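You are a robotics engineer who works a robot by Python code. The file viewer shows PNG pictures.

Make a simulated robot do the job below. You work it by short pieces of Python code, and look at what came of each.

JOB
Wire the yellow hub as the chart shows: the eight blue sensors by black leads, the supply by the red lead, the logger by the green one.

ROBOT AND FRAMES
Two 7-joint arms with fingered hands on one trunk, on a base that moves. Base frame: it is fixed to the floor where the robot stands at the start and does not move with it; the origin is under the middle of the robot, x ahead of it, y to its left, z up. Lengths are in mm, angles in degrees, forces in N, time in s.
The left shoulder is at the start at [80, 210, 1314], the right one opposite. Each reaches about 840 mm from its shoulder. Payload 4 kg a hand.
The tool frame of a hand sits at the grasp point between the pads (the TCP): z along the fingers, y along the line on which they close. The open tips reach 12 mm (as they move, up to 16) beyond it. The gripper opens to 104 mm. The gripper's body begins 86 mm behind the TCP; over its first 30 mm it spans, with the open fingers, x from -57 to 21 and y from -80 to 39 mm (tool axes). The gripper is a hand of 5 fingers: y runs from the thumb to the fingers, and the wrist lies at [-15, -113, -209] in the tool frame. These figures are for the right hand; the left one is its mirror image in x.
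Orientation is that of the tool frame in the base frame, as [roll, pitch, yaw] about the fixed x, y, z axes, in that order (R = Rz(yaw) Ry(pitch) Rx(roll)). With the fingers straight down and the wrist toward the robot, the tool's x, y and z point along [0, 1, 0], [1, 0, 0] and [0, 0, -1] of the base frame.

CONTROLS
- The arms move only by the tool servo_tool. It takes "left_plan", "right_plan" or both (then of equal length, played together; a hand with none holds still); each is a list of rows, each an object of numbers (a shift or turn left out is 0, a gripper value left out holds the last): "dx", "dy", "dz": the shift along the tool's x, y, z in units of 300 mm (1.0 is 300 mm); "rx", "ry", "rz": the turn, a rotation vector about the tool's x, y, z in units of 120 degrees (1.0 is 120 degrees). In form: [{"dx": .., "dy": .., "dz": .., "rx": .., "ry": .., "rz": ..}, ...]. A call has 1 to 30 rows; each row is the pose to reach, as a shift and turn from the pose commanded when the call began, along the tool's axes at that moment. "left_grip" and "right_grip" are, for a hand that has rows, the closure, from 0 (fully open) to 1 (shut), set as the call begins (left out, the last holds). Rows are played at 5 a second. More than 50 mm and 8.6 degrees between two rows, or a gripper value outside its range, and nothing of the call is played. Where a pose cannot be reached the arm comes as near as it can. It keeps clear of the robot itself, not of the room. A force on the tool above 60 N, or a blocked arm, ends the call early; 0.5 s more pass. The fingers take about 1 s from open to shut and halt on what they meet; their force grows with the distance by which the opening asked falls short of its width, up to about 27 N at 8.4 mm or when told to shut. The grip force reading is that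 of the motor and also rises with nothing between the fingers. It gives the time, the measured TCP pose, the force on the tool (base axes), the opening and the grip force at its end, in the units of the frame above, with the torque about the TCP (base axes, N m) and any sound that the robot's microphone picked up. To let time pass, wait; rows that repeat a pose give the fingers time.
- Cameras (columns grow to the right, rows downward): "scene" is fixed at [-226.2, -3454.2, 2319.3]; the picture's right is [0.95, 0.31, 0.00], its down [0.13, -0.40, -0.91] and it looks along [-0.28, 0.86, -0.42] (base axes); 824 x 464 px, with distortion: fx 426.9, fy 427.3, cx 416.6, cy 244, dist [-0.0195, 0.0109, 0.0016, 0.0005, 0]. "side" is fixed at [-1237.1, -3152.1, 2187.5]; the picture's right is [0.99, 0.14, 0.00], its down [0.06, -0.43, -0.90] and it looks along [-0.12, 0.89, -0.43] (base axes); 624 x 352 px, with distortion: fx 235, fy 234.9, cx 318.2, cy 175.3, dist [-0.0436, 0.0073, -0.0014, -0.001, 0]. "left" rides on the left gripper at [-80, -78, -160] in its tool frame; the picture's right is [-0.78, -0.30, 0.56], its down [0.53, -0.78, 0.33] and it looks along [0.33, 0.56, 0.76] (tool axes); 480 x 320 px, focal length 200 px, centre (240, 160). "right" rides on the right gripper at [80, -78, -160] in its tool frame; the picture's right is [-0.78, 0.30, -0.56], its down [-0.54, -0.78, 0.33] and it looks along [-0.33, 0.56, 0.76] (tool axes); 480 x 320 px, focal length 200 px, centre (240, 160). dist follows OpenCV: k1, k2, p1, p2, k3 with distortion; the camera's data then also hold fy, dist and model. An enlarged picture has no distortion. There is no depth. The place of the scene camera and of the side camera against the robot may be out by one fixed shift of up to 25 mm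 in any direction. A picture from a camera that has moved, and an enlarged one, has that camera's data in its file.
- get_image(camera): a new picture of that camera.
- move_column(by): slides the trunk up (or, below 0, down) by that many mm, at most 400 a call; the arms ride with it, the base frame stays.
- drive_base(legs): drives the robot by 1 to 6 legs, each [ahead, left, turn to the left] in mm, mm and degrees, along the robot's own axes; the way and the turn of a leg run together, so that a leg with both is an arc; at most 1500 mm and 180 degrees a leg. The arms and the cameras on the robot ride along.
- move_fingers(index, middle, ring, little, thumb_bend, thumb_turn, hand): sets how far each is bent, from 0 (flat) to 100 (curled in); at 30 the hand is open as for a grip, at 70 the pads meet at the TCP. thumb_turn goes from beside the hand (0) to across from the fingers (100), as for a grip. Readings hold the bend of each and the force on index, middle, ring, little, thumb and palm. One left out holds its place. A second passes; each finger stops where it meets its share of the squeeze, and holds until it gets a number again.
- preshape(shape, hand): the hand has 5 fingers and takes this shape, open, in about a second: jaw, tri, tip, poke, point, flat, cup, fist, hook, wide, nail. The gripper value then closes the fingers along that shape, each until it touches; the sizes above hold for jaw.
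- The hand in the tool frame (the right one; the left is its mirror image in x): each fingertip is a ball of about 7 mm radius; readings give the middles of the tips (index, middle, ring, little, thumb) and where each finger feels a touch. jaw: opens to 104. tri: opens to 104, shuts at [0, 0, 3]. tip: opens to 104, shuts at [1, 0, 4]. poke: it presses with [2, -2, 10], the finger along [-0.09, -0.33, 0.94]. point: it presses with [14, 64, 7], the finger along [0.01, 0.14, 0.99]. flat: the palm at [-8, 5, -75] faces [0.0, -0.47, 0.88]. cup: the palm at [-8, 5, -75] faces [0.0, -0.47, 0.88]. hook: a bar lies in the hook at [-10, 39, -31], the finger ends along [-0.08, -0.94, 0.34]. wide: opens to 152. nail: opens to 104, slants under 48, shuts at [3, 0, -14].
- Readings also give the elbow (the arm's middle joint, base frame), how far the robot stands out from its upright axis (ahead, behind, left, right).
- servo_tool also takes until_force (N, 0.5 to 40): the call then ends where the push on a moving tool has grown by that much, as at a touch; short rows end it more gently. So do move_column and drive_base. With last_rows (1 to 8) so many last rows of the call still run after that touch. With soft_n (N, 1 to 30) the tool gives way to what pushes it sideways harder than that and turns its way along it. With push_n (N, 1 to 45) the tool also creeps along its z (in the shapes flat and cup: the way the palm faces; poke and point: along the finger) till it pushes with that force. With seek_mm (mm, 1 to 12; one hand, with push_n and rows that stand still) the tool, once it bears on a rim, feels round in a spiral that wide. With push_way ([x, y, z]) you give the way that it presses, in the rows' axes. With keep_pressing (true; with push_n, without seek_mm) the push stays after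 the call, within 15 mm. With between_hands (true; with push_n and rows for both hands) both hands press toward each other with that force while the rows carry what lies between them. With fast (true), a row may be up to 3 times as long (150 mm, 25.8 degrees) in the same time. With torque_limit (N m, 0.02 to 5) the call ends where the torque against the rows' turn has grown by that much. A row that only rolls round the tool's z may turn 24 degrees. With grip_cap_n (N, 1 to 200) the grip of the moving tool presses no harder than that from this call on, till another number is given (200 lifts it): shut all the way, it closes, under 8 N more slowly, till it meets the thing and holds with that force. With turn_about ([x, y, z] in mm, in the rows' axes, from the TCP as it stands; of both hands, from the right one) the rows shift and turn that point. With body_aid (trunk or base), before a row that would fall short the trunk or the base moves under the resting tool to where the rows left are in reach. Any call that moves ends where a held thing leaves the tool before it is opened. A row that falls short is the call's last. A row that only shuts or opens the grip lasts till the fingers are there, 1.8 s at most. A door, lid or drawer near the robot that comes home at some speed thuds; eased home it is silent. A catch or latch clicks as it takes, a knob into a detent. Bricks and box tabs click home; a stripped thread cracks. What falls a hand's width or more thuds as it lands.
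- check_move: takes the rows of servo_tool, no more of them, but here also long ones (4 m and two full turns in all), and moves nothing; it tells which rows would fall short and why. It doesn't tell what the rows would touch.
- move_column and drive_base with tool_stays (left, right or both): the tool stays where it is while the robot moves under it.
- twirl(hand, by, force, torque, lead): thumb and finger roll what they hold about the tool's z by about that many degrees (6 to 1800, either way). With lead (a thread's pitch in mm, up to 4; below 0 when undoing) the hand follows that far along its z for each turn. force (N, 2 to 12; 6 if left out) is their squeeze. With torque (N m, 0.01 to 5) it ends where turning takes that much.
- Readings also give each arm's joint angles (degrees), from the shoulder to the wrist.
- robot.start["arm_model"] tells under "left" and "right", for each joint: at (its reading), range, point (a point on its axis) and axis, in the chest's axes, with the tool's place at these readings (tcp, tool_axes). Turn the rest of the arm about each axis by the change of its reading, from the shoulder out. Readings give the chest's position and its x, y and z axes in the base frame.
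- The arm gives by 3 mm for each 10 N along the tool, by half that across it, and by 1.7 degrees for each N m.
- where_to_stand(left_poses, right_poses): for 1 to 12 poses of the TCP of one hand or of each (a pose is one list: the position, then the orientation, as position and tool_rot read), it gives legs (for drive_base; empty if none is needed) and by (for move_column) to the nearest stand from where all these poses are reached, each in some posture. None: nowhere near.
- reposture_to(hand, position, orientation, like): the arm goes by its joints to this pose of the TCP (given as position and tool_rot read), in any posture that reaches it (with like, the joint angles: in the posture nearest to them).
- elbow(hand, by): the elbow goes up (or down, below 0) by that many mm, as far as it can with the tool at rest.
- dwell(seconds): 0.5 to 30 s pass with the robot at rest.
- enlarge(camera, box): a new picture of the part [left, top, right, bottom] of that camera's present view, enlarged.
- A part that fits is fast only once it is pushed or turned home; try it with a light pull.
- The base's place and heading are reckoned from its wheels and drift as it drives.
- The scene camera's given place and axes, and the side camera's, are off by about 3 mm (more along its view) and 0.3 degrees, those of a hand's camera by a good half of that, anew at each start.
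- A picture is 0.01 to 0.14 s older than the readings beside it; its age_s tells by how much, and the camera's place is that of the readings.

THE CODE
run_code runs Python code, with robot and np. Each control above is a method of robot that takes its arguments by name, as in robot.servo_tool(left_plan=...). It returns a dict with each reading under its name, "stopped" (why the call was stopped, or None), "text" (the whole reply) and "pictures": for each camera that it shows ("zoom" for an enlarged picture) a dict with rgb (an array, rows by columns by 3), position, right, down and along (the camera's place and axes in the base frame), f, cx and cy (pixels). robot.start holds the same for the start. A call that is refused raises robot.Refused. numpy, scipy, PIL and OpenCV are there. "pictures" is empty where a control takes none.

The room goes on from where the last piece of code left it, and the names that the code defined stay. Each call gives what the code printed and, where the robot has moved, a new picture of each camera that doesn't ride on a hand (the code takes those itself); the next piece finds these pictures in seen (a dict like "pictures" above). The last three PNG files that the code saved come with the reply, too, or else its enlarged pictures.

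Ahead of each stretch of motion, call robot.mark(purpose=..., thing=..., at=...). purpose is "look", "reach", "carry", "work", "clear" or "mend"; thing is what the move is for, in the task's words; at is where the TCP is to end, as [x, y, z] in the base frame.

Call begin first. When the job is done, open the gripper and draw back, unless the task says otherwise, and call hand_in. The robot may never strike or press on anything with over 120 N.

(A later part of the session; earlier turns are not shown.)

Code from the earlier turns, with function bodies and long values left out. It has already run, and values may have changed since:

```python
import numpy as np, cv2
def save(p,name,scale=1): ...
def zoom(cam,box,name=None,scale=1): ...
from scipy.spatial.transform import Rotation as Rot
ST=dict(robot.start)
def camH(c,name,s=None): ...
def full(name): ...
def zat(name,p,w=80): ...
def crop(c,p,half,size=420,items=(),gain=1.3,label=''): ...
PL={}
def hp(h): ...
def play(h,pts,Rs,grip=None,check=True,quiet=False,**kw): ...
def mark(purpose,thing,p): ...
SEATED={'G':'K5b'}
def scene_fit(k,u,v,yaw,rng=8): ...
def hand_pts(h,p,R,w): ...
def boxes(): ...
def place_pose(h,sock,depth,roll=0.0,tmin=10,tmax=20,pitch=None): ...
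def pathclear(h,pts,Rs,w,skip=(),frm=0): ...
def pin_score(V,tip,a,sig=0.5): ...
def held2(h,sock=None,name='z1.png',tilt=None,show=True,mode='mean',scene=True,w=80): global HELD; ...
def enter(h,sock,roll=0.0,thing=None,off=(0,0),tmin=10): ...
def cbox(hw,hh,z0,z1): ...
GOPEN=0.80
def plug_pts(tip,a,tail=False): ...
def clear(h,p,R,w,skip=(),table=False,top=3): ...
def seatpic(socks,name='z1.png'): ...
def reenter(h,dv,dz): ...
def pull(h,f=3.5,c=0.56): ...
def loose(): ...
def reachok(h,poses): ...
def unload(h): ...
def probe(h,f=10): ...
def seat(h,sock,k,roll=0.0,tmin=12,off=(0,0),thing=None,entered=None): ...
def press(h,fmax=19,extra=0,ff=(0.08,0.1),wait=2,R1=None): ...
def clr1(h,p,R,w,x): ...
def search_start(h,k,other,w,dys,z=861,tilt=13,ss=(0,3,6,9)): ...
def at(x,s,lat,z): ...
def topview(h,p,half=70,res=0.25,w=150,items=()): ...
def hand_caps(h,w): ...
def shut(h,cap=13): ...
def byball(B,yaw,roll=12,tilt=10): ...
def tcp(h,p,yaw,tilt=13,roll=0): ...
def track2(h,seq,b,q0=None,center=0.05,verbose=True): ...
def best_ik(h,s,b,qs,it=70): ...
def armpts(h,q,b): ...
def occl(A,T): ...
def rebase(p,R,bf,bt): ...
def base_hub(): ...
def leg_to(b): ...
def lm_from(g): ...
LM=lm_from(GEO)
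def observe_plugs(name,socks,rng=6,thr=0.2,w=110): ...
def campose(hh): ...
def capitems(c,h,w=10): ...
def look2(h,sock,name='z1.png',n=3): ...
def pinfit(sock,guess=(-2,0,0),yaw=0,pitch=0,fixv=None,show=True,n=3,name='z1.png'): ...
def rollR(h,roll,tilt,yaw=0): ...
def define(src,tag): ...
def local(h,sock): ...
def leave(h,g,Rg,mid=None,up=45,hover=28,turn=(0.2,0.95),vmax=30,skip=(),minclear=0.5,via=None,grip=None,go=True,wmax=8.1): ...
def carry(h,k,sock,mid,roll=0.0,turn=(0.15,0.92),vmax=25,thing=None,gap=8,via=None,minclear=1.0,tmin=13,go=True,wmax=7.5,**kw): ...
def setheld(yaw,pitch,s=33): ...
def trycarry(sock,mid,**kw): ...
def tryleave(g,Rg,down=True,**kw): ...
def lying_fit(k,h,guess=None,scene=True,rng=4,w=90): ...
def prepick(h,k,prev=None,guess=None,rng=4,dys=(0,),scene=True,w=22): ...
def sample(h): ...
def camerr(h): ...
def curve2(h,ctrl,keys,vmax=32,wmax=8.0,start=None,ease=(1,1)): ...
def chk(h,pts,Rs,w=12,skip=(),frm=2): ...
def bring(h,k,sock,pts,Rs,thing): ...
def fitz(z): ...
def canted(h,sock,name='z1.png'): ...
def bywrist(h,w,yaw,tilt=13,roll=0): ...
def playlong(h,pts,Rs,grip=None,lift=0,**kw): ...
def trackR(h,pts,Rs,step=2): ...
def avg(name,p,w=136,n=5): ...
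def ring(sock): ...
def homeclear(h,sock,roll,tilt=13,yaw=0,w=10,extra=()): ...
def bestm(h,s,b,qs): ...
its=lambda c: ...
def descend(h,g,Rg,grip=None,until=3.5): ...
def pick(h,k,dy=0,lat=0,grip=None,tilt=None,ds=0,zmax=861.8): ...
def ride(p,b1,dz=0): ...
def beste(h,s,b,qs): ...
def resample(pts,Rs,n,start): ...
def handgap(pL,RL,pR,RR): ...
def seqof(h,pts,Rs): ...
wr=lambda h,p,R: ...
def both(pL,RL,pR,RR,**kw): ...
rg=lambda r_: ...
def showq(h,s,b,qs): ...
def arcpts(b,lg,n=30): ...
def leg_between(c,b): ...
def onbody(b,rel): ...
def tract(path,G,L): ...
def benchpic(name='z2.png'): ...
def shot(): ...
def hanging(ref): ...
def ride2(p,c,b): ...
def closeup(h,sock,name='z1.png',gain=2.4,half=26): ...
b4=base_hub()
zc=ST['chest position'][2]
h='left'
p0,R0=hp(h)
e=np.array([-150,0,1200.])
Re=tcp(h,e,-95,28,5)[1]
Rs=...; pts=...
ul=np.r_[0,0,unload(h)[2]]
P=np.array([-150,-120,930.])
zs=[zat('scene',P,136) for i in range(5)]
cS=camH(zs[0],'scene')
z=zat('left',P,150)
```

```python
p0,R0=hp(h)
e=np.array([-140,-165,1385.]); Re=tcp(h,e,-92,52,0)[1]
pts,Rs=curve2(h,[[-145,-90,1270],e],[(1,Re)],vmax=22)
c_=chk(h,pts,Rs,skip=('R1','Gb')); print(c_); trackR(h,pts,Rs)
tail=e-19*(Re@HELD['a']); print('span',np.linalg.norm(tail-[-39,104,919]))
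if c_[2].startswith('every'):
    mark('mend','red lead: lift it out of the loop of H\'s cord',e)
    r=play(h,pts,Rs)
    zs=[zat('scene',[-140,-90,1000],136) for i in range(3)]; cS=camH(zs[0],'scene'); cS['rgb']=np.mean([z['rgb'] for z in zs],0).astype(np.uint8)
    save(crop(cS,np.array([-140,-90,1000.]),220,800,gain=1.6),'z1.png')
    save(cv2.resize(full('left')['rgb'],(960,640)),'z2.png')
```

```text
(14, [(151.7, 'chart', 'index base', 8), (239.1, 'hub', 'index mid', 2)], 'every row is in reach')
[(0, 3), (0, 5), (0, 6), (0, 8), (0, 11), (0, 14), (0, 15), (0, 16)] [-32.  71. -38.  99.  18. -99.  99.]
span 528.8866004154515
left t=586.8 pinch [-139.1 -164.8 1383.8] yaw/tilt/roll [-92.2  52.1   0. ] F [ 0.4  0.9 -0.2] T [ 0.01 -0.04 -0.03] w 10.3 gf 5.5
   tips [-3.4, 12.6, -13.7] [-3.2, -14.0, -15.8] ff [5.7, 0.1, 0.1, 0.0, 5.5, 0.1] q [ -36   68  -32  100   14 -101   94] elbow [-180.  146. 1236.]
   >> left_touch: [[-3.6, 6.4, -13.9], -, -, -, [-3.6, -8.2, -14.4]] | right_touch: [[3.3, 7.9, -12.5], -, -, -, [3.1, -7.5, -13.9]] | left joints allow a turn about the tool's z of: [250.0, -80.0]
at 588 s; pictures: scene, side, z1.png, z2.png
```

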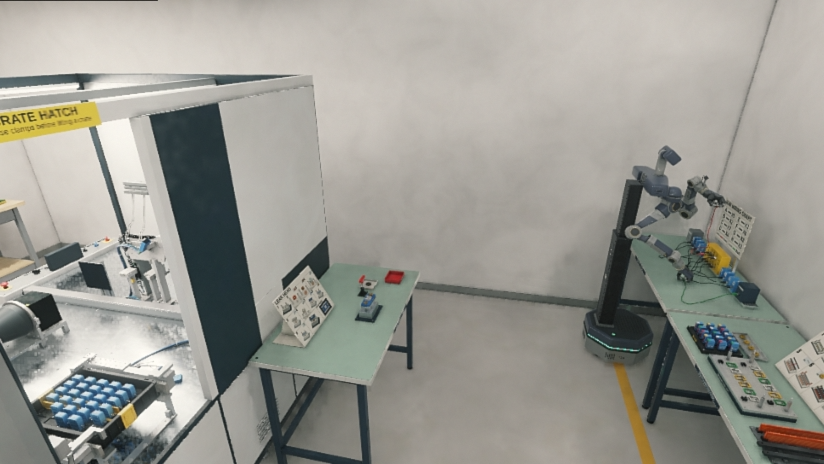

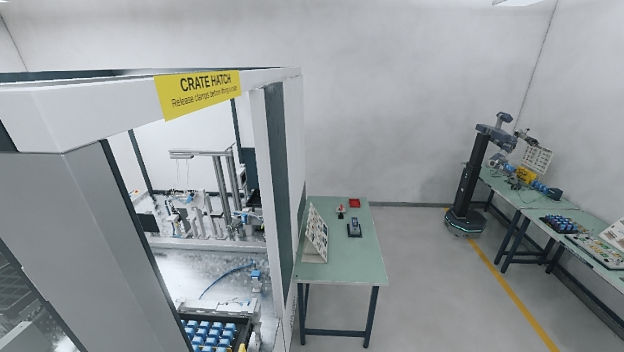

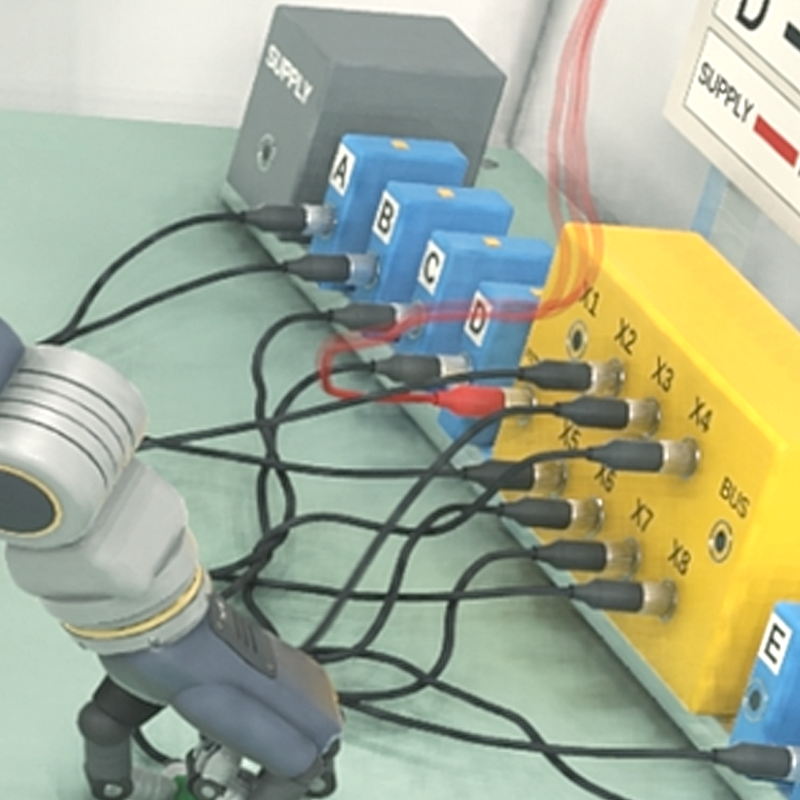

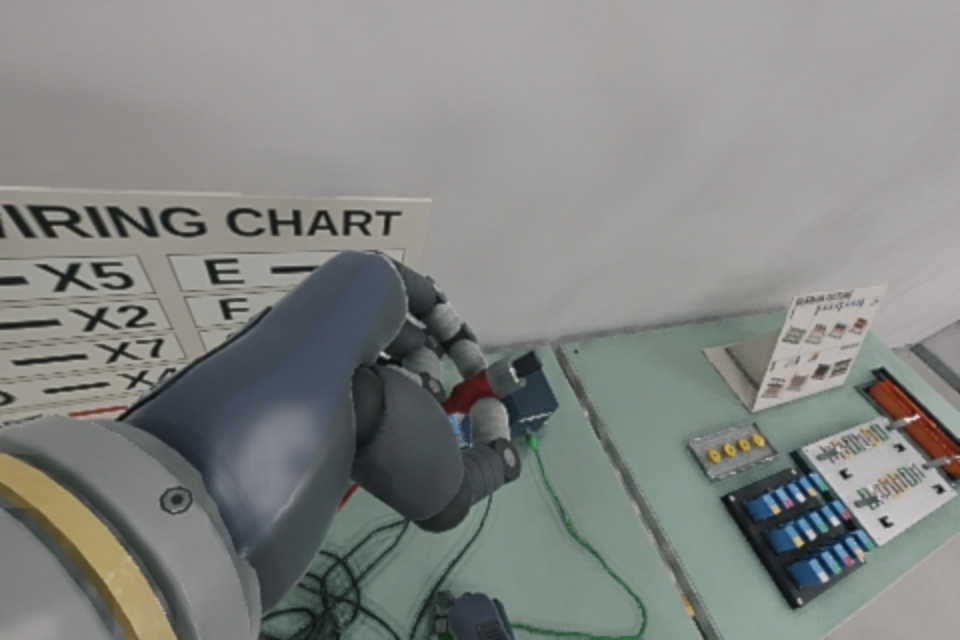

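```python
held2('left',scene=False,show=False); p0,R0=hp(h)
save(cv2.resize(full('right')['rgb'],(960,640)),'z2.png')
setheld(0,0,31)
for roll in (5,):
  e,Re=place_pose(h,'SUPPLY',-10,roll,tmin=7)
  for zt,keys in ((1400,[(0.25,tcp(h,e,-75,50,0)[1]),(0.55,tcp(h,e,-45,38,5)[1]),(0.9,Re)]),(1330,[(0.25,tcp(h,e,-80,42,0)[1]),(0.55,tcp(h,e,-50,30,5)[1]),(0.9,Re)])):
    pts,Rs=curve2(h,[[-60,120,zt],[-70,480,zt-60],[-170,490,1020],e+[-40,0,15],e],keys,vmax=42)
    print(len(pts),chk(h,pts,Rs,skip=('R1','Gb')))
    print([int(np.linalg.norm(p-[-39,104,919])) for p in pts[::3]])
    track2(h,seqof(h,pts,Rs)[::3]+seqof(h,pts,Rs)[-1:],(*b4,zc))
```

```text
held: tip [-142.3 -185.8 1408.9] yaw,pitch [-94.3  48.2] good 0.75 grip pt [-1.7 -1. ] s 32.9 in-hand yaw,pitch [-1.4  3.9]  
26 (26, [(28.1, 'supply', 'index base', 25), (41.1, 'in A', 'thumb mid', 25)], 'every row is in reach')
[540, 495, 456, 430, 413, 398, 383, 363, 345]
   [-136. -154. 1384.  -92.   52.   -0.] err 0.0 margin 14 wrist 350 [ -35.   67.  -32.  101.   14. -101.   94.] elbow [-176.  154. 1233.]
   [-113.  -48. 1385.  -84.   51.   -0.] err 0.0 margin 2 wrist 284 [ -23.   65.  -30.  116.   18. -113.   93.] elbow [-155.  207. 1224.]
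   [ -97.   72. 1371.  -74.   50.    0.] err 14.8 margin 0 wrist 219 [   4.   69.  -35.  129.   36. -115.  104.] elbow [-131.  331. 1242.]
   [ -91.  188. 1338.  -63.   46.    2.] err 0.0 margin 4 wrist 178 [  39.   73.  -42.  138.   57. -111.  112.] elbow [-191.  486. 1263.]
   [ -94.  295. 1281.  -49.   40.    5.] err 0.0 margin 5 wrist 159 [  70.   69.  -55.  142.   60. -101.  106.] elbow [-323.  564. 1246.]
   [-101.  382. 1198.  -31.   30.    5.] err 0.0 margin 6 wrist 166 [ 87.  65. -80. 140.  42. -97. 107.] elbow [-411.  571. 1236.]
   [-105.  435. 1101.  -12.   16.    5.] err 0.0 margin 11 wrist 229 [  84.   64.  -99.  127.   28. -103.  120.] elbow [-394.  570. 1234.]
   [-93. 457. 983.  -0.   7.   5.] err 0.0 margin 16 wrist 331 [  78.   55. -108.  106.   21.  -98.  127.] elbow [-371.  547. 1197.]
   [-47. 449. 904.  -0.   7.   5.] err 0.0 margin 26 wrist 413 [  68.   46. -105.   85.   15.  -88.  126.] elbow [-338.  510. 1160.]
   [-41. 449. 901.  -0.   7.   5.] err 0.0 margin 27 wrist 420 [  67.   45. -103.   84.   14.  -88.  125.] elbow [-335.  505. 1156.]
25 (25, [(28.1, 'supply', 'index base', 24), (41.1, 'in A', 'thumb mid', 24)], 'every row is in reach')
[538, 473, 418, 385, 374, 374, 372, 355, 345]
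   [-136. -154. 1382.  -92.   52.   -0.] err 0.0 margin 14 wrist 350 [ -35.   67.  -32.  101.   14. -101.   93.] elbow [-175.  154. 1233.]
   [-113.  -48. 1361.  -87.   47.   -0.] err 0.0 margin 2 wrist 287 [ -21.   63.  -32.  115.   20. -112.   90.] elbow [-156.  216. 1216.]
   [ -97.   71. 1332.  -79.   41.    0.] err 10.0 margin 0 wrist 225 [   6.   66.  -40.  128.   38. -115.   97.] elbow [-139.  342. 1228.]
   [ -91.  188. 1292.  -66.   36.    3.] err 0.0 margin 4 wrist 185 [  39.   69.  -50.  137.   54. -111.  104.] elbow [-199.  486. 1248.]
   [ -94.  297. 1235.  -51.   30.    5.] err 0.0 margin 7 wrist 167 [  70.   68.  -66.  140.   53. -101.  102.] elbow [-325.  563. 1245.]
   [-101.  384. 1159.  -30.   21.    5.] err 0.0 margin 10 wrist 186 [  83.   67.  -88.  136.   37. -100.  110.] elbow [-388.  576. 1248.]
   [-105.  441. 1063.   -8.   11.    5.] err 0.0 margin 12 wrist 260 [  81.   63. -104.  121.   28. -103.  124.] elbow [-380.  568. 1232.]
   [-82. 456. 945.  -0.   7.   5.] err 0.0 margin 21 wrist 362 [  76.   52. -110.   98.   19.  -93.  128.] elbow [-363.  536. 1185.]
   [-41. 449. 901.  -0.   7.   5.] err 0.0 margin 27 wrist 420 [  66.   46. -104.   84.   15.  -88.  126.] elbow [-333.  508. 1160.]
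   [-41. 449. 901.  -0.   7.   5.] err 0.0 margin 27 wrist 420 [  67.   45. -103.   84.   14.  -88.  125.] elbow [-335.  505. 1156.]
at 588 s; pictures: scene, side, z2.png
```

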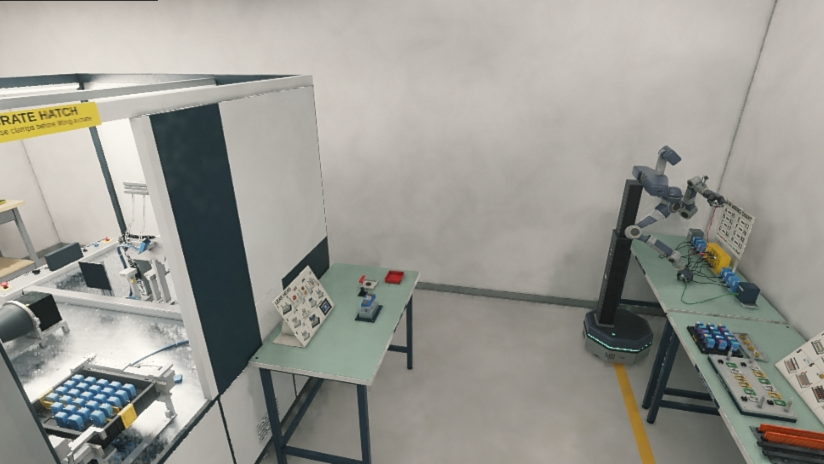

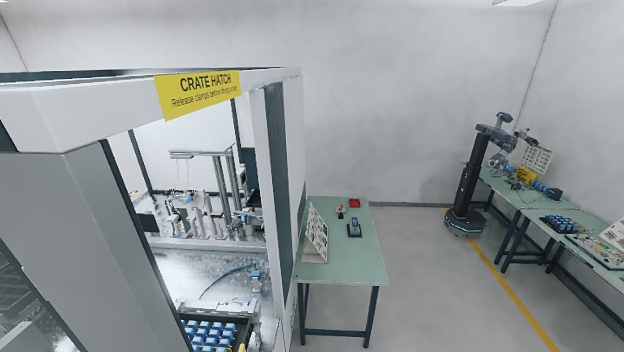

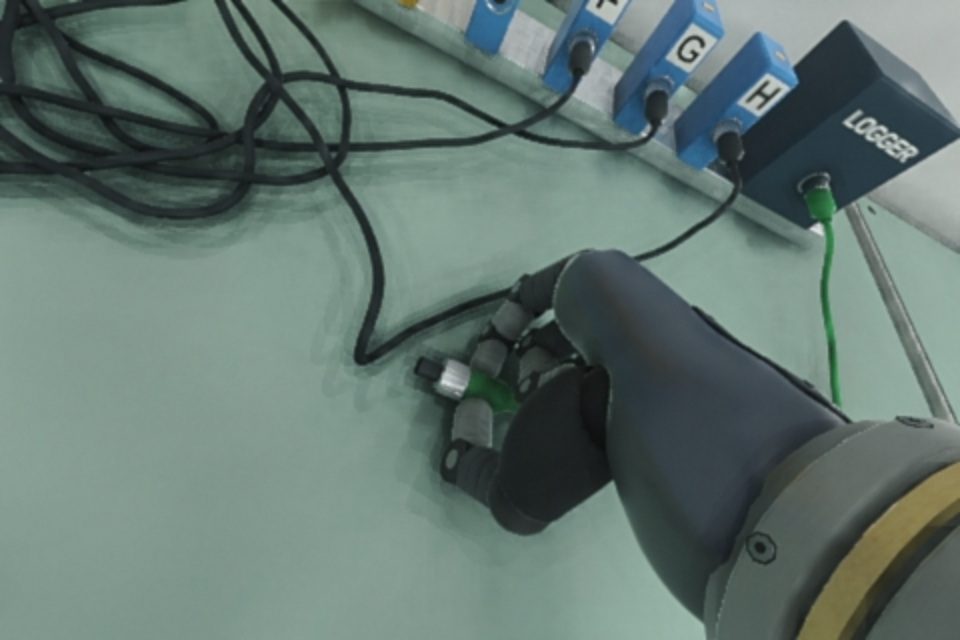

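```python
k=CUR='R1'; setheld(0,1.5,31); e,Re=place_pose(h,'SUPPLY',-10,5,tmin=7)
keys=[(0.25,tcp(h,e,-80,42,0)[1]),(0.55,tcp(h,e,-50,28,5)[1]),(0.9,Re)]
pts,Rs=curve2(h,[[-60,120,1310],[-70,480,1230],[-175,490,1010],e+[-42,0,15],e],keys,vmax=38)
o_=track2(h,seqof(h,pts,Rs)[::2],(*b4,zc),verbose=False); print('elbow v max',max(a[3][1] for a in o_))
bring(h,k,'SUPPLY',pts,Rs,'red lead plug to the supply'); print(ST['stands out'])
z=zoom('scene',[640,205,776,295]); save(np.clip(z['rgb'].astype(float)*1.4,0,255).astype(np.uint8),'z2.png')
```

```text
elbow v max 571.9661096912668
27 [(28.2, 'supply', 'index base', 26), (41.3, 'in A', 'thumb mid', 26)] every row is in reach
left t=594.4 pinch [-44.1 450.1 905.6] yaw/tilt/roll [ 1.   7.  -4.9] F [-0.7  0.4  0.3] T [-0.01  0.02  0.  ] w 9.4 gf 6.2
   tips [-2.8, 11.3, -13.6] [-4.4, -13.9, -14.8] ff [5.5, 0.1, 0.0, 0.0, 5.5, 0.0] q [  67   47 -104   85   16  -88  126] elbow [-339.  506. 1162.]
   >> left_touch: [[-3.4, 7.8, -13.3], -, -, -, [-4.2, -7.5, -14.1]] | right_touch: [[3.4, 7.9, -13.6], -, -, -, [2.7, -8.7, -14.5]] | left joints allow a turn about the tool's z of: [360.0, -90.0]
ledA [0.2 1.2] | left A [-0.  1.] 0.26 | 
local shift [-0.1 -1.1]
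held: tip [-12.1 448.8 905.5] yaw,pitch [0.5 4.1] good 0.79 grip pt [-0.3  2.5] s 31.9 in-hand yaw,pitch [-0.2  2.9] scene: +1.8 along the ray (score 0.64) tip-socket [-12.1  -0.7   0.9]
[457.0, 270.0, 498.0, 414.0]
at 594 s; pictures: scene, side, z1.png, z2.png
```

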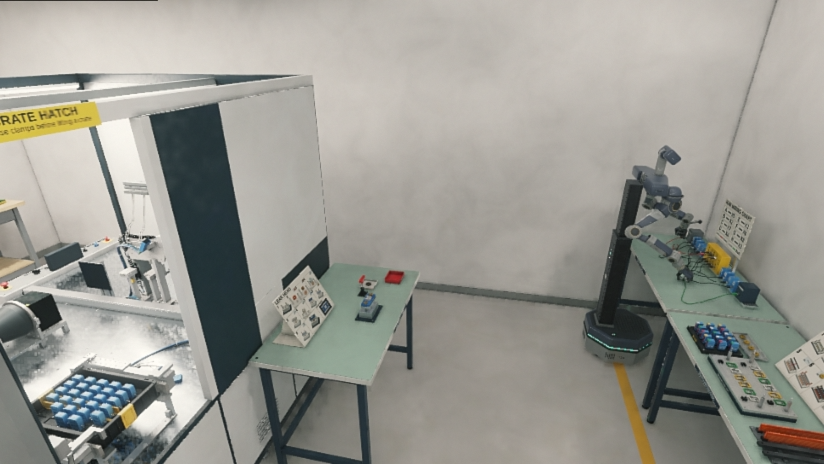

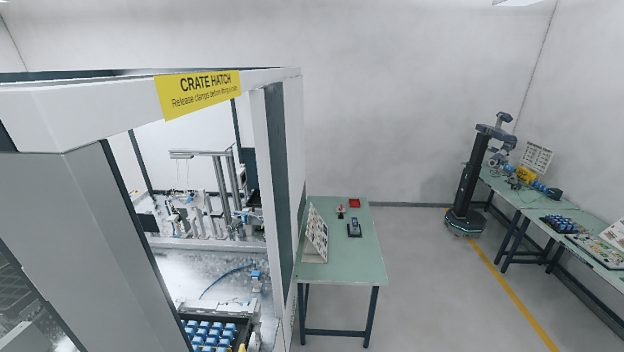

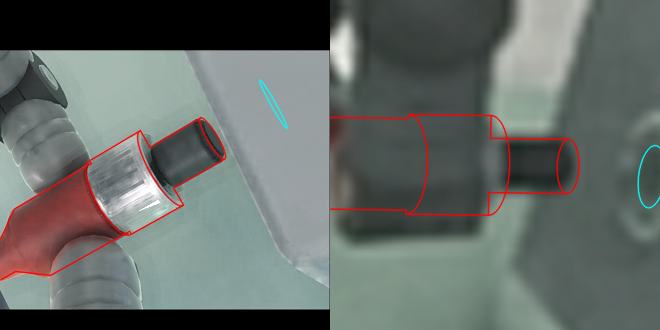

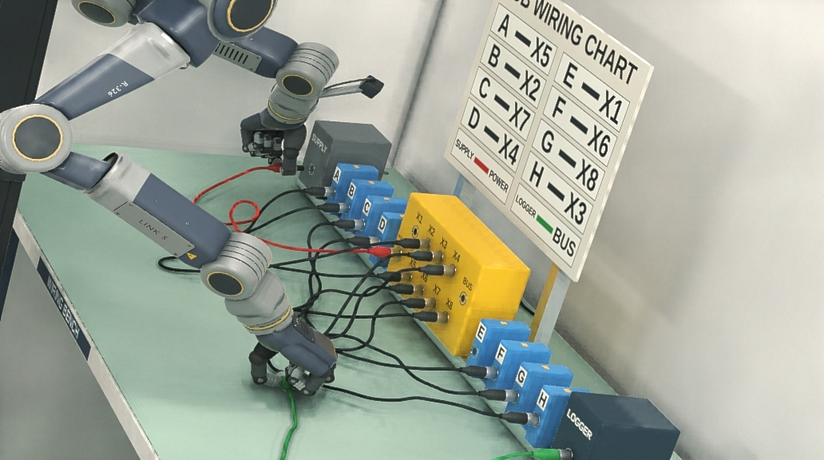

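```python
closeup(h,'SUPPLY',gain=2.2); print(camerr(h))
```

```text
[-0.61953025  0.11053262 -2.04670145]
at 594 s; pictures: z1.png
```

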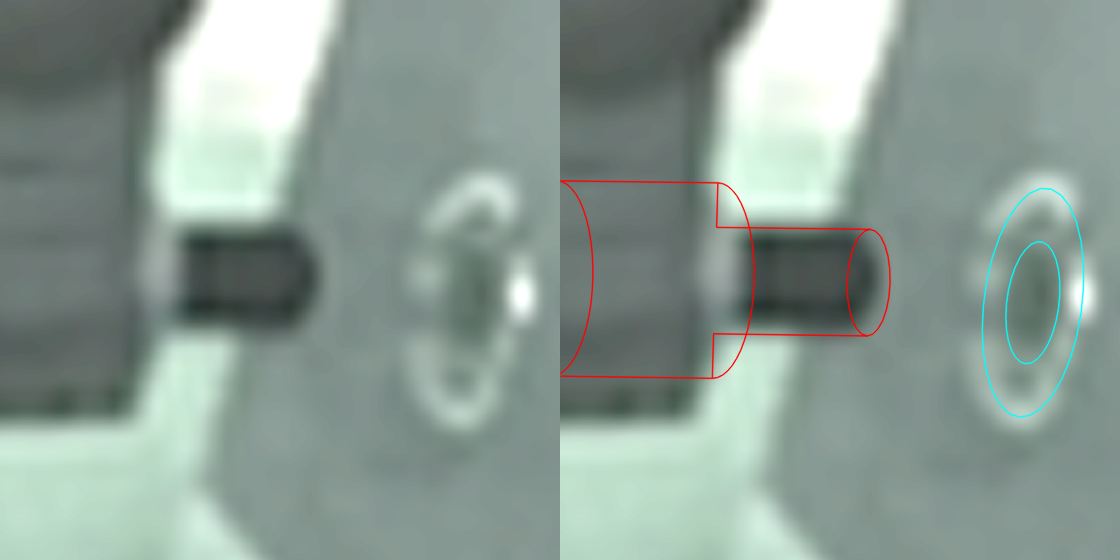

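```python
d=enter(h,'SUPPLY',roll=5,tmin=7,off=(0,-0.2),thing='red lead plug into the supply')
x=canted(h,'SUPPLY','z2.png')
ok=False
if x[0]>2.3 and d>3:
    p0,R0=hp(h); R1=Rot.from_euler('z',3,degrees=True).as_matrix()@R0
    ok=press(h,fmax=19,extra=1.5,ff=(0.1,0.08),R1=R1); print(ok)
    if ok: f=pull(h)
look2(h,'SUPPLY')
```

```text
clearance at home [(6.5, 'supply', 'index base'), (33.5, 'A', 'thumb base'), (35.3, 'rail', 'index mid')]
left t=596.7 pinch [-27.5 451.5 904.8] yaw/tilt/roll [ 1.1  7.1 -5.4] F [-3.4  1.1 -1.1] T [ 0.01 -0.07  0.01] w 9.3 gf 12.8
   tips [-2.8, 11.3, -13.6] [-3.3, -12.6, -16.1] ff [8.7, 0.1, 0.0, 0.0, 8.6, 0.0] q [  63   48 -101   81   18  -87  125] elbow [-325.  502. 1162.]
   >> left_touch: [[-3.1, 6.2, -13.7], -, -, -, [-3.5, -8.2, -15.3]] | right_touch: [[2.7, 7.7, -13.2], -, -, -, [2.7, -8.4, -14.5]] | left joints allow a turn about the tool's z of: [360.0, -90.0]
depth 4.5 off axis [ 0.4 -2. ]
left A [0.  2.1] 0.19 | 
local shift [-0. -0.]
depth, dv, yaw, pitch [ 2.2  0.3 -8.5 -0.1] 0.08
at 597 s; pictures: scene, side, z2.png, z1.png
```

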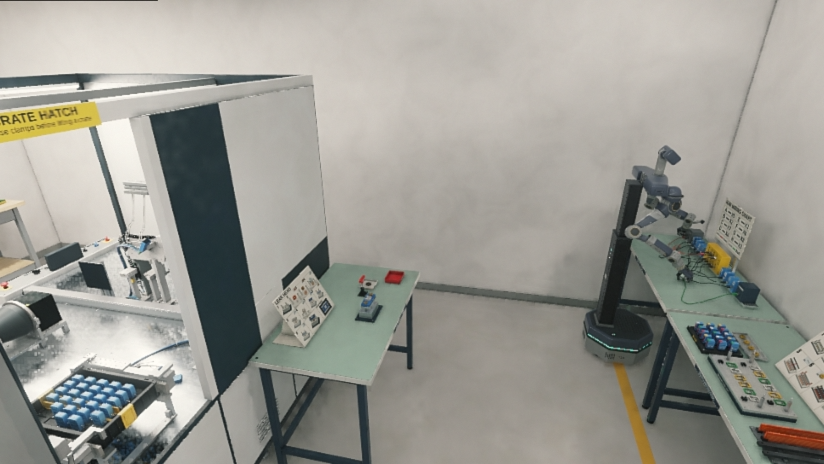

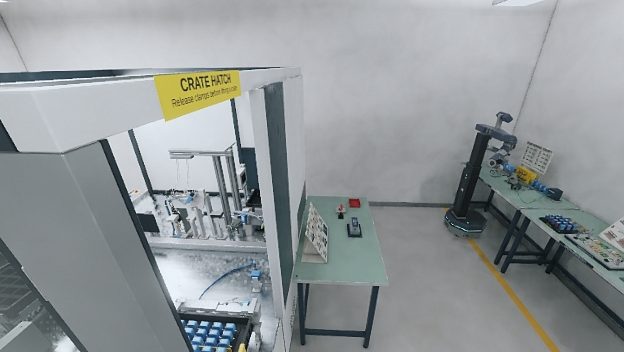

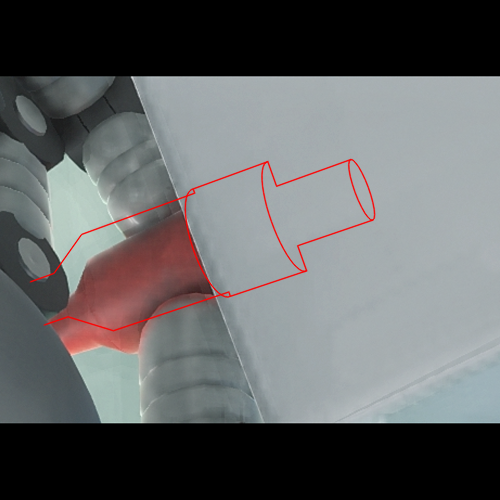

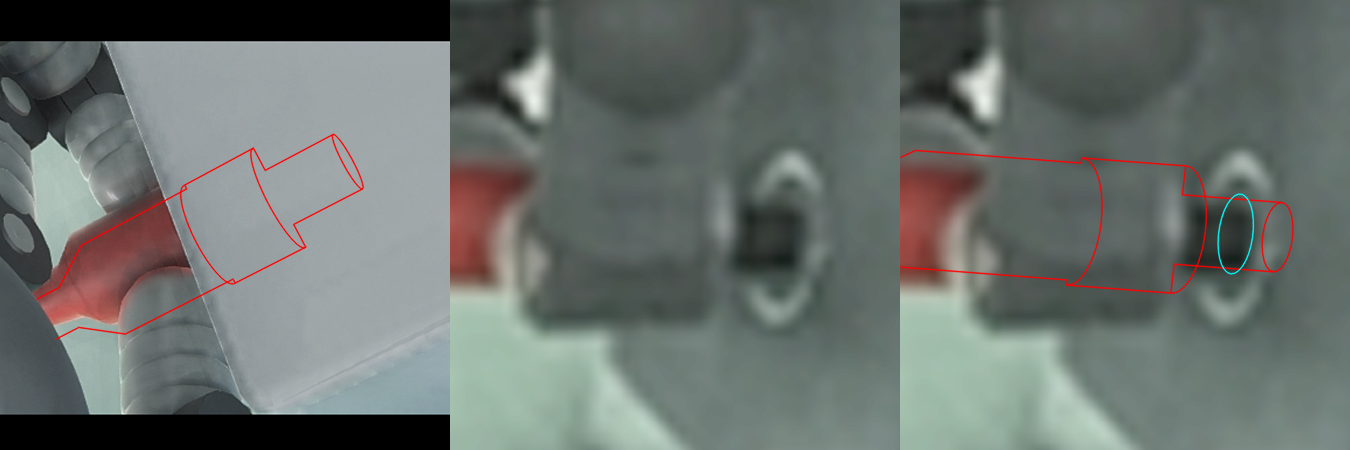

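```python
p0,R0=hp(h); R1=Rot.from_euler('z',3,degrees=True).as_matrix()@R0
ok=press(h,fmax=19,extra=1.5,ff=(0.1,0.08),R1=R1); print(ok)
if ok: f=pull(h)
look2(h,'SUPPLY')
```

```text
left t=600.1 pinch [-17.7 449.5 905.2] yaw/tilt/roll [ 4.   6.9 -5.5] F [-7.2  0.5  0.1] T [ 0.01 -0.08  0.09] w 8.2 gf 27.1
   tips [-4.3, 11.0, -12.9] [0.6, -11.5, -15.7] ff [25.1, 0.0, 0.0, 0.0, 25.5, 0.1] q [ 60  47 -97  78  18 -88 126] elbow [-311.  495. 1161.]
   >> left_touch: [[-2.7, 8.1, -14.3], -, -, -, [-1.2, -6.9, -15.6]] | right_touch: [[3.5, 7.4, -13.1], -, -, -, [3.4, -7.7, -15.2]] | left joints allow a turn about the tool's z of: [360.0, -90.0] | heard: snap | stopped in row 13 (left hand): the force on the tool changed by as much as was asked; the commanded pose now lies on the row's line, as far along as the tool got
depth 14.3 off axis [-1.6 -1.6]
True
pull: mean force [ 2.  -1.1  0.7] moved [-0.9  0.5  1. ] depth 13.4 []
at 601 s; pictures: scene, side, z1.png
```

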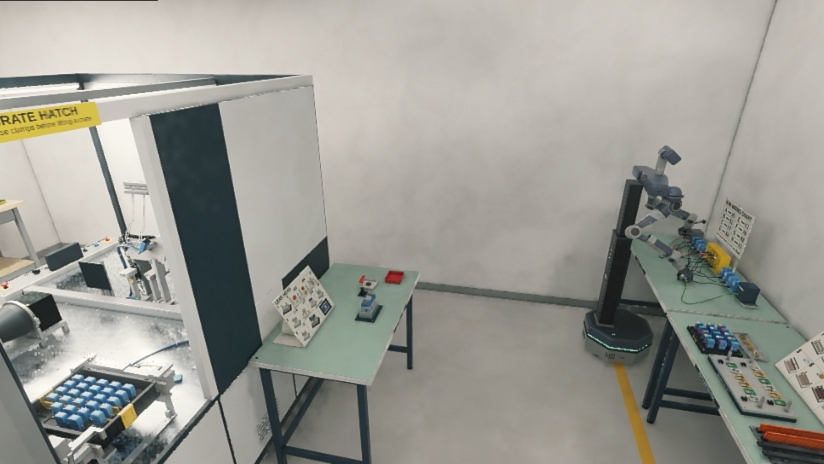

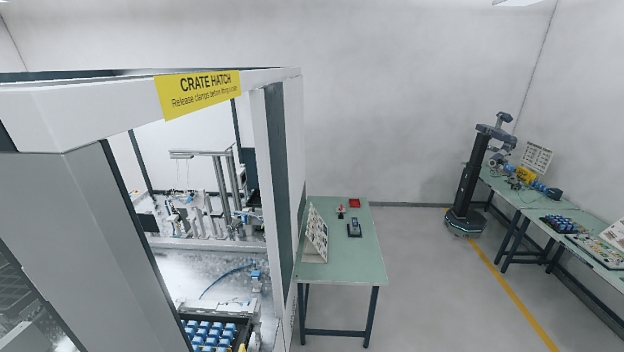

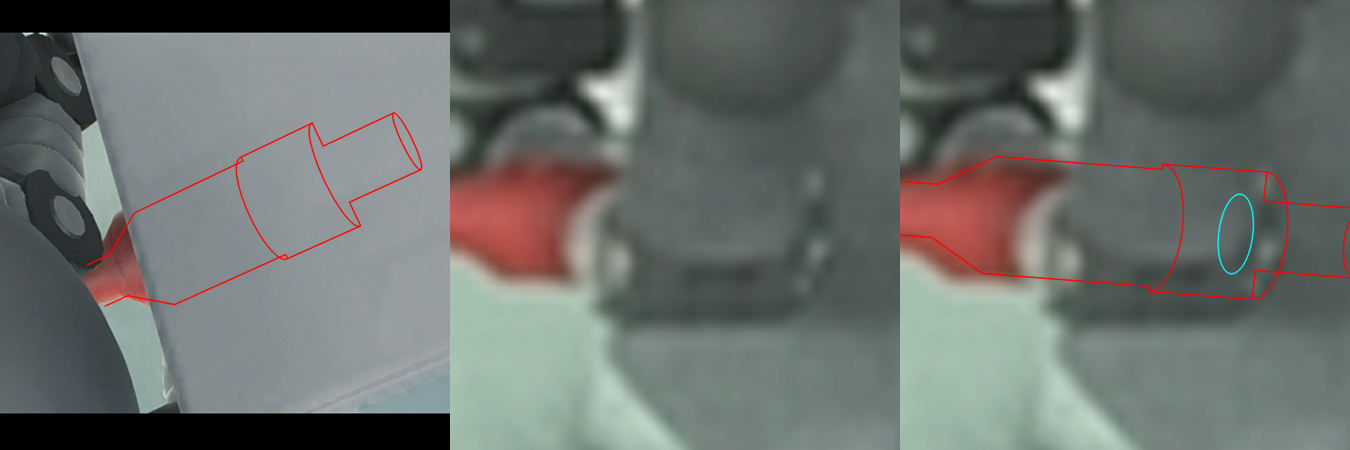

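```python
import inspect
SEATED['SUPPLY']='R1'
print(SEATED); print({k:v.round(1) for k,v in PL.items() if k not in SEATED.values()})
for h in ('left','right'):
    p,R=hp(h); print(h,p.round(1),np.round(seqof(h,[p],[R])[0][3:],1),np.round(ST[h+'_joint angles']),ST[h+'_ft_force'],ST.get(h+'_opening'))
print(base_hub(),ST['chest position'])
benchpic('z2.png')
save(cv2.resize(full('scene')['rgb'],None,fx=1.5,fy=1.5),'z1.png')
```

```text
{'G': 'K5b', 'X8': 'K5a', 'X7': 'K4b', 'C': 'K4a', 'D': 'K3b', 'X4': 'K3a', 'X6': 'K6b', 'F': 'K6a', 'X3': 'K7a', 'X5': 'K2b', 'A': 'K2a', 'X2': 'K1b', 'B': 'K1a', 'H': 'K7b', 'POWER': 'R2', 'LOGGER': 'Ga', 'SUPPLY': 'R1'}
{'Gb': array([-236.6, -226.5,  857.4,   83.4,    0. ]), 'K8a': array([118.3, 348.6, 857.4,  94.8,   0. ]), 'K8b': array([162.1, 351.9, 857.4,  95.2,   0. ])}
left [-18.7 450.  906.2] [3.2 7.1 5.4] [ 61.  47. -98.  79.  18. -88. 126.] [2.7, -1.1, 0.8] None
right [-236.2 -231.3  857.3] [83.3 12.6  0.2] [-24. -47.  35. 100.  62. -30. -30.] [-0.9, -0.6, 2.2] None
[-485.41400888   87.34835925    0.15171714] [493.0, -145.7, 1364.1]
at 601 s; pictures: z2.png, z1.png
```

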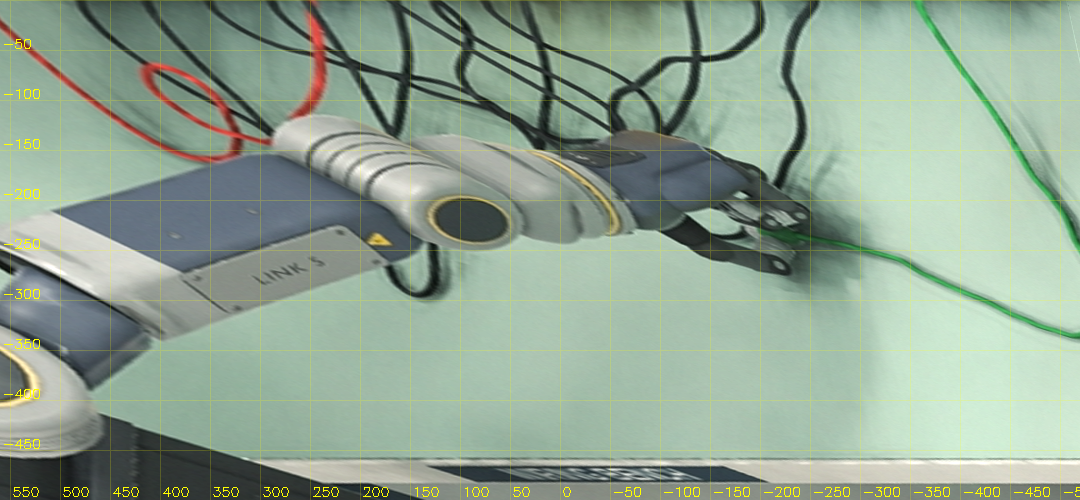

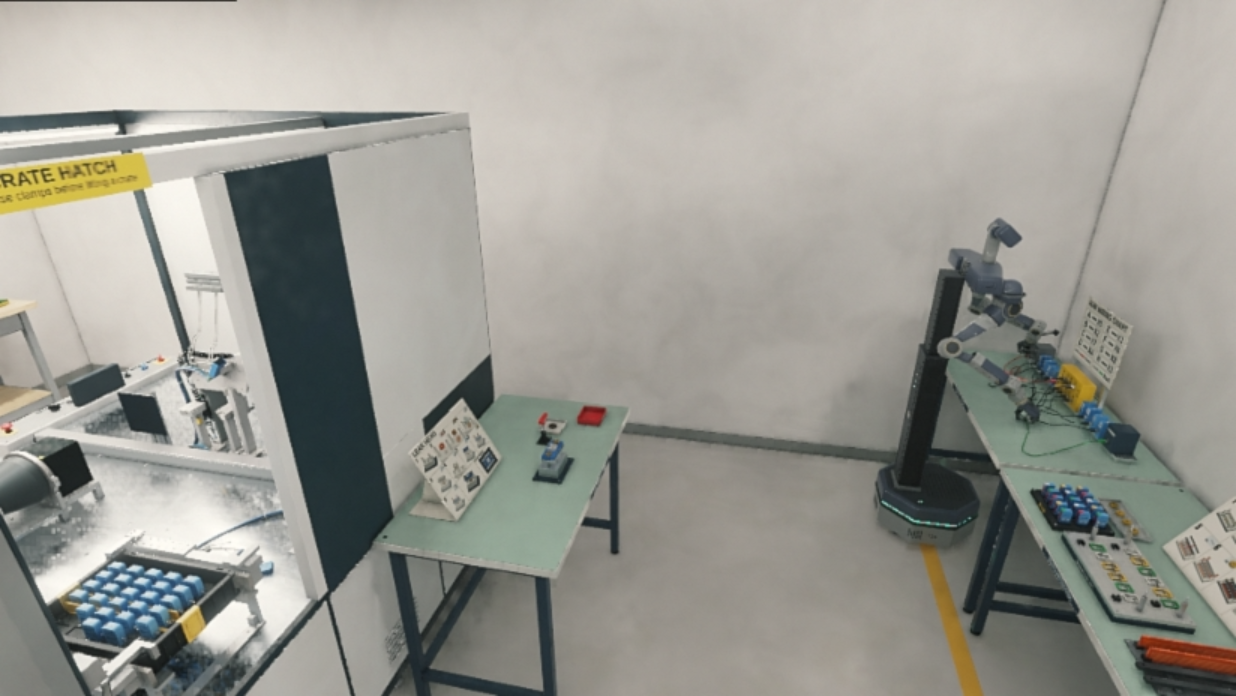

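```python
z=zat('scene',[-100,0,900],200); save(z['rgb'],'z1.png'); print(z['rgb'].shape)
save(np.hstack([cv2.resize(full(h)['rgb'],(720,480)) for h in ('left','right')]),'z2.png')
seatpic(['SUPPLY','H','X3','BUS'],'z3.png')
```

```text
(460, 824, 3)
at 601 s; pictures: z1.png, z2.png, z3.png
```

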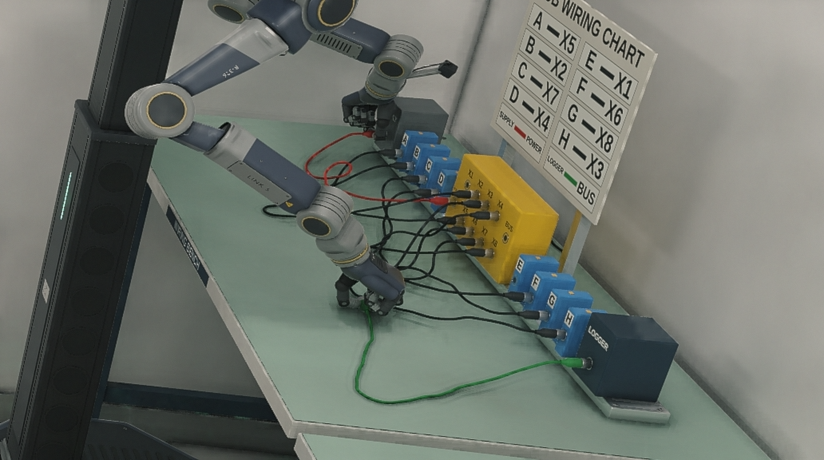

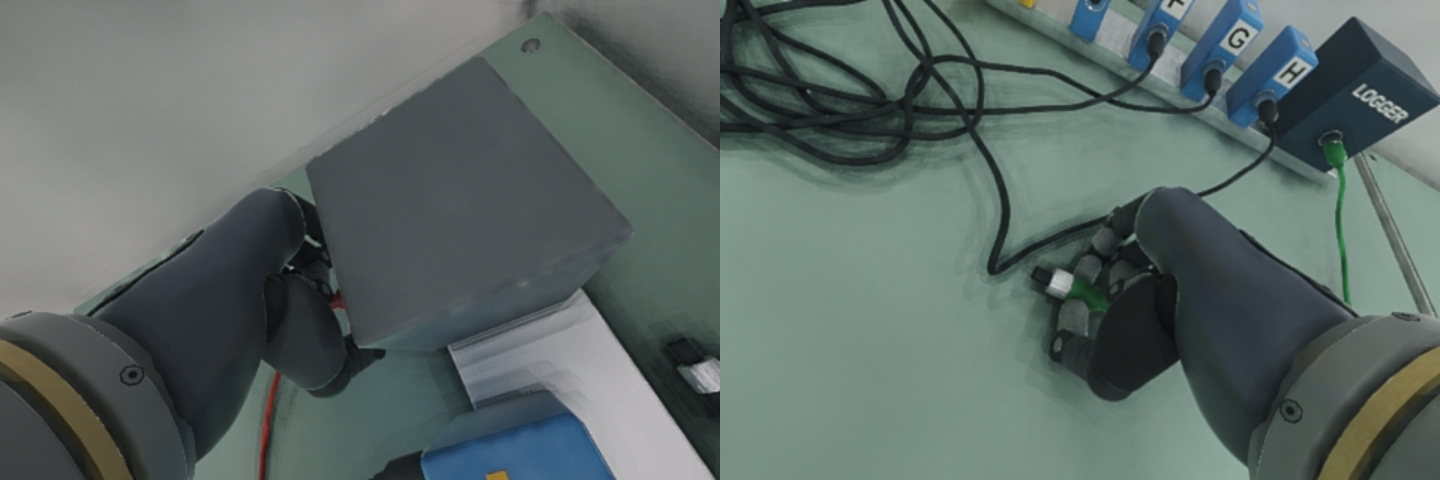

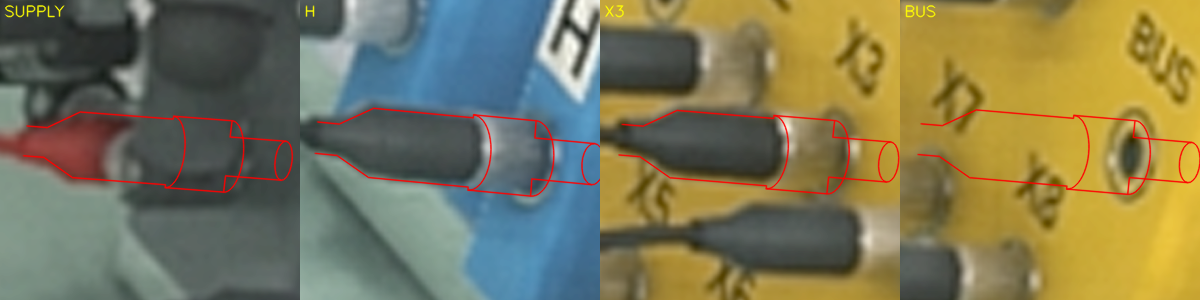

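```python
PPN={'right':np.array([2.3,-0.6,-15]),'left':np.array([-2.3,-0.6,-15])}; PPT={'right':np.array([0.6,0,3.5]),'left':np.array([-0.6,0,3.5])}
def astip(h,s):
    """the nail-pinch pose that puts the tip pinch at s"""
    R=tcp(h,s[:3],*s[3:])[1]; return (*(np.array(s[:3],float)-R@(PPT[h]-PPN[h])),*s[3:])
b=base_hub(); zc=ST['chest position'][2]
o=track2('left',[(-45,448,960,0,10,5),(-30,420,1060,-30,12,10),(40,370,1120,-65,12,18)],(*b,zc))
q=o[-1][2]
for z_ in (1290,1270,1250):
    print(z_); d=zc-z_
    o2=track2('left',[(40,370,1120-d,-65,12,18),astip('left',(112,335,960,-85,10,20)),astip('left',(120.5,324,857.4,-85,10,20))],(*b,z_),q0=q)
for roll in (25,30,35,40,45):
    print(roll,[homeclear('right','BUS',roll,t) for t in (7,13)])
```

```text
[-45 448 960   0  10   5] err 0.0 margin 19 wrist 374 [  71.   47. -100.   95.   14.  -95.  123.] elbow [-349.  515. 1162.]
   [ -30  420 1060  -30   12   10] err 0.0 margin 26 wrist 312 [ 76.  59. -92. 110.  32. -89.  96.] elbow [-359.  553. 1209.]
   [  40  370 1120  -65   12   18] err 0.0 margin 33 wrist 388 [ 60.  73. -80.  92.  63. -81.  59.] elbow [-279.  557. 1272.]
1290
   [  40.  370. 1046.  -65.   12.   18.] err 0.0 margin 34 wrist 388 [ 60.  73. -80.  92.  63. -81.  59.] elbow [-279.  557. 1199.]
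   [118. 337. 978. -85.  10.  20.] err 0.0 margin 44 wrist 492 [ 42.  71. -81.  63.  69. -70.  29.] elbow [-205.  502. 1190.]
   [126. 326. 875. -85.  10.  20.] err 0.0 margin 47 wrist 528 [ 35.  62. -83.  50.  66. -58.  24.] elbow [-199.  468. 1147.]
1270
   [  40.  370. 1026.  -65.   12.   18.] err 0.0 margin 34 wrist 388 [ 60.  73. -80.  92.  63. -81.  59.] elbow [-279.  557. 1179.]
   [118. 337. 978. -85.  10.  20.] err 0.0 margin 42 wrist 488 [ 42.  73. -80.  64.  70. -72.  30.] elbow [-203.  505. 1180.]
   [126. 326. 875. -85.  10.  20.] err 0.0 margin 50 wrist 520 [ 36.  64. -83.  52.  66. -61.  26.] elbow [-199.  474. 1135.]
1250
   [  40.  370. 1006.  -65.   12.   18.] err 0.0 margin 34 wrist 388 [ 60.  73. -80.  92.  63. -81.  59.] elbow [-279.  557. 1159.]
   [118. 337. 978. -85.  10.  20.] err 0.0 margin 40 wrist 485 [ 42.  75. -79.  65.  72. -74.  30.] elbow [-201.  507. 1169.]
   [126. 326. 875. -85.  10.  20.] err 0.0 margin 51 wrist 514 [ 37.  65. -82.  55.  67. -63.  27.] elbow [-199.  480. 1123.]
25 [([(5.3, 'in X4', 'thumb mid'), (7.2, 'chart', 'camera')], [(0.2, 'in X4', 'thumb mid')]), ([(5.2, 'in X4', 'thumb mid'), (10.1, 'hub', 'thumb tip')], [(0.0, 'in X4', 'thumb mid')])]
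30 [([(7.2, 'chart', 'camera'), (7.2, 'in X4', 'thumb mid')], [(2.8, 'in X4', 'thumb mid')]), ([(7.1, 'in X4', 'thumb mid'), (10.1, 'hub', 'thumb tip')], [(2.6, 'in X4', 'thumb mid')])]
35 [([(7.2, 'chart', 'camera'), (9.5, 'in X4', 'thumb mid')], [(5.8, 'in X4', 'thumb mid')]), ([(9.3, 'in X4', 'thumb mid'), (10.1, 'hub', 'thumb tip')], [(5.6, 'in X4', 'thumb mid')])]
40 [([(7.2, 'chart', 'camera'), (9.8, 'E', 'index base')], [(7.2, 'chart', 'camera')]), ([(10.1, 'hub', 'thumb tip'), (11.8, 'in X4', 'thumb mid')], [(8.8, 'in X4', 'thumb mid')])]
45 [([(7.2, 'chart', 'camera'), (9.0, 'E', 'index base')], [(7.2, 'chart', 'camera')]), ([(10.1, 'hub', 'thumb tip'), (13.4, 'E', 'index base')], [(10.1, 'hub', 'thumb tip')])]
at 601 s; pictures: none, as the robot has not moved
```

```python
h='left'; p0,R0=hp(h)
stage=np.array([45,372,1090.]); Rst=tcp(h,stage,-68,12,18)[1]
pts,Rs=curve2(h,[p0-R0[:,2]*60+[-12,0,0],[-75,440,1060],[-20,400,1120],stage],[(0.18,None),(1.0,Rst)],vmax=32)
print(chk(h,pts,Rs,w=22,skip=('in SUPPLY',),frm=0)); print(chk(h,pts,Rs,w=22,frm=1)); trackR(h,pts,Rs)
o=track2(h,seqof(h,pts,Rs)[::3],(*base_hub(),ST['chest position'][2]),verbose=False); print([int(a[3][1]) for a in o])
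print(np.round(pts[:6]))
```

```text
(15, [(10.0, 'supply', 'thumb base', 0), (30.3, 'A', 'thumb base', 0)], 'every row is in reach')
(15, [(16.4, 'supply', 'thumb base', 1), (18.9, 'in SUPPLY', 'index tip', 1)], 'every row is in reach')
[(0, 24), (0, 16), (0, 11), (0, 14), (0, 22), (0, 30), (0, 37), (0, 38), (0, 38)] [ 60.  70. -83.  89.  62. -76.  54.]
[501, 518, 545, 558, 556]
[[ -21.  450.  914.]
 [ -28.  451.  933.]
 [ -36.  449.  962.]
 [ -42.  445.  991.]
 [ -43.  438. 1021.]
 [ -40.  429. 1047.]]
at 601 s; pictures: scene, side
```

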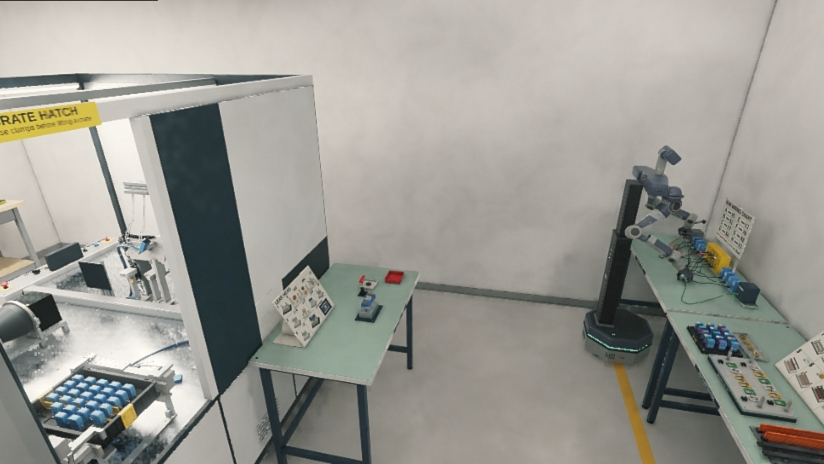

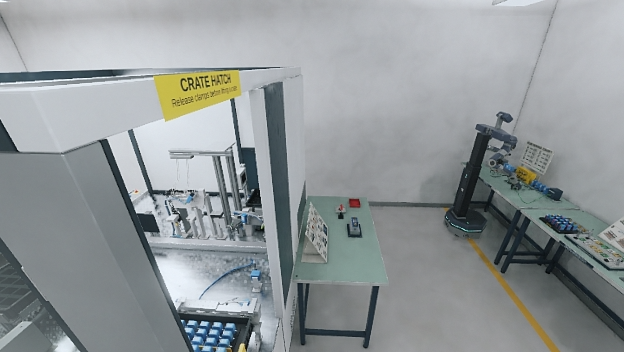

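```python
mark('clear','supply plug (red lead)',stage)
r=play(h,[p0,p0]+pts,[R0,R0]+Rs,grip=GOPEN)
seatpic(['SUPPLY','POWER','A','B'],'z1.png')
save(cv2.resize(full('left')['rgb'],(960,640)),'z2.png')
```

```text
left t=605.8 pinch [  44.2  373.  1088.6] yaw/tilt/roll [-64.7  11.2 -17.9] F [0.  0.1 0.1] T [ 0.01 -0.01 -0.01] w 21.5 gf 0.1
   tips [-1.8, 18.3, -14.4] [-2.7, -18.0, -15.8] ff [0.1, 0.0, 0.1, 0.1, 0.1, 0.1] q [ 60  68 -81  88  60 -78  52] elbow [-284.  547. 1250.]
   >> right_touch: [[3.5, 6.7, -13.7], -, -, -, [3.0, -7.8, -14.1]] | left joints allow a turn about the tool's z of: [130.0, -110.0]
at 606 s; pictures: scene, side, z1.png, z2.png
```

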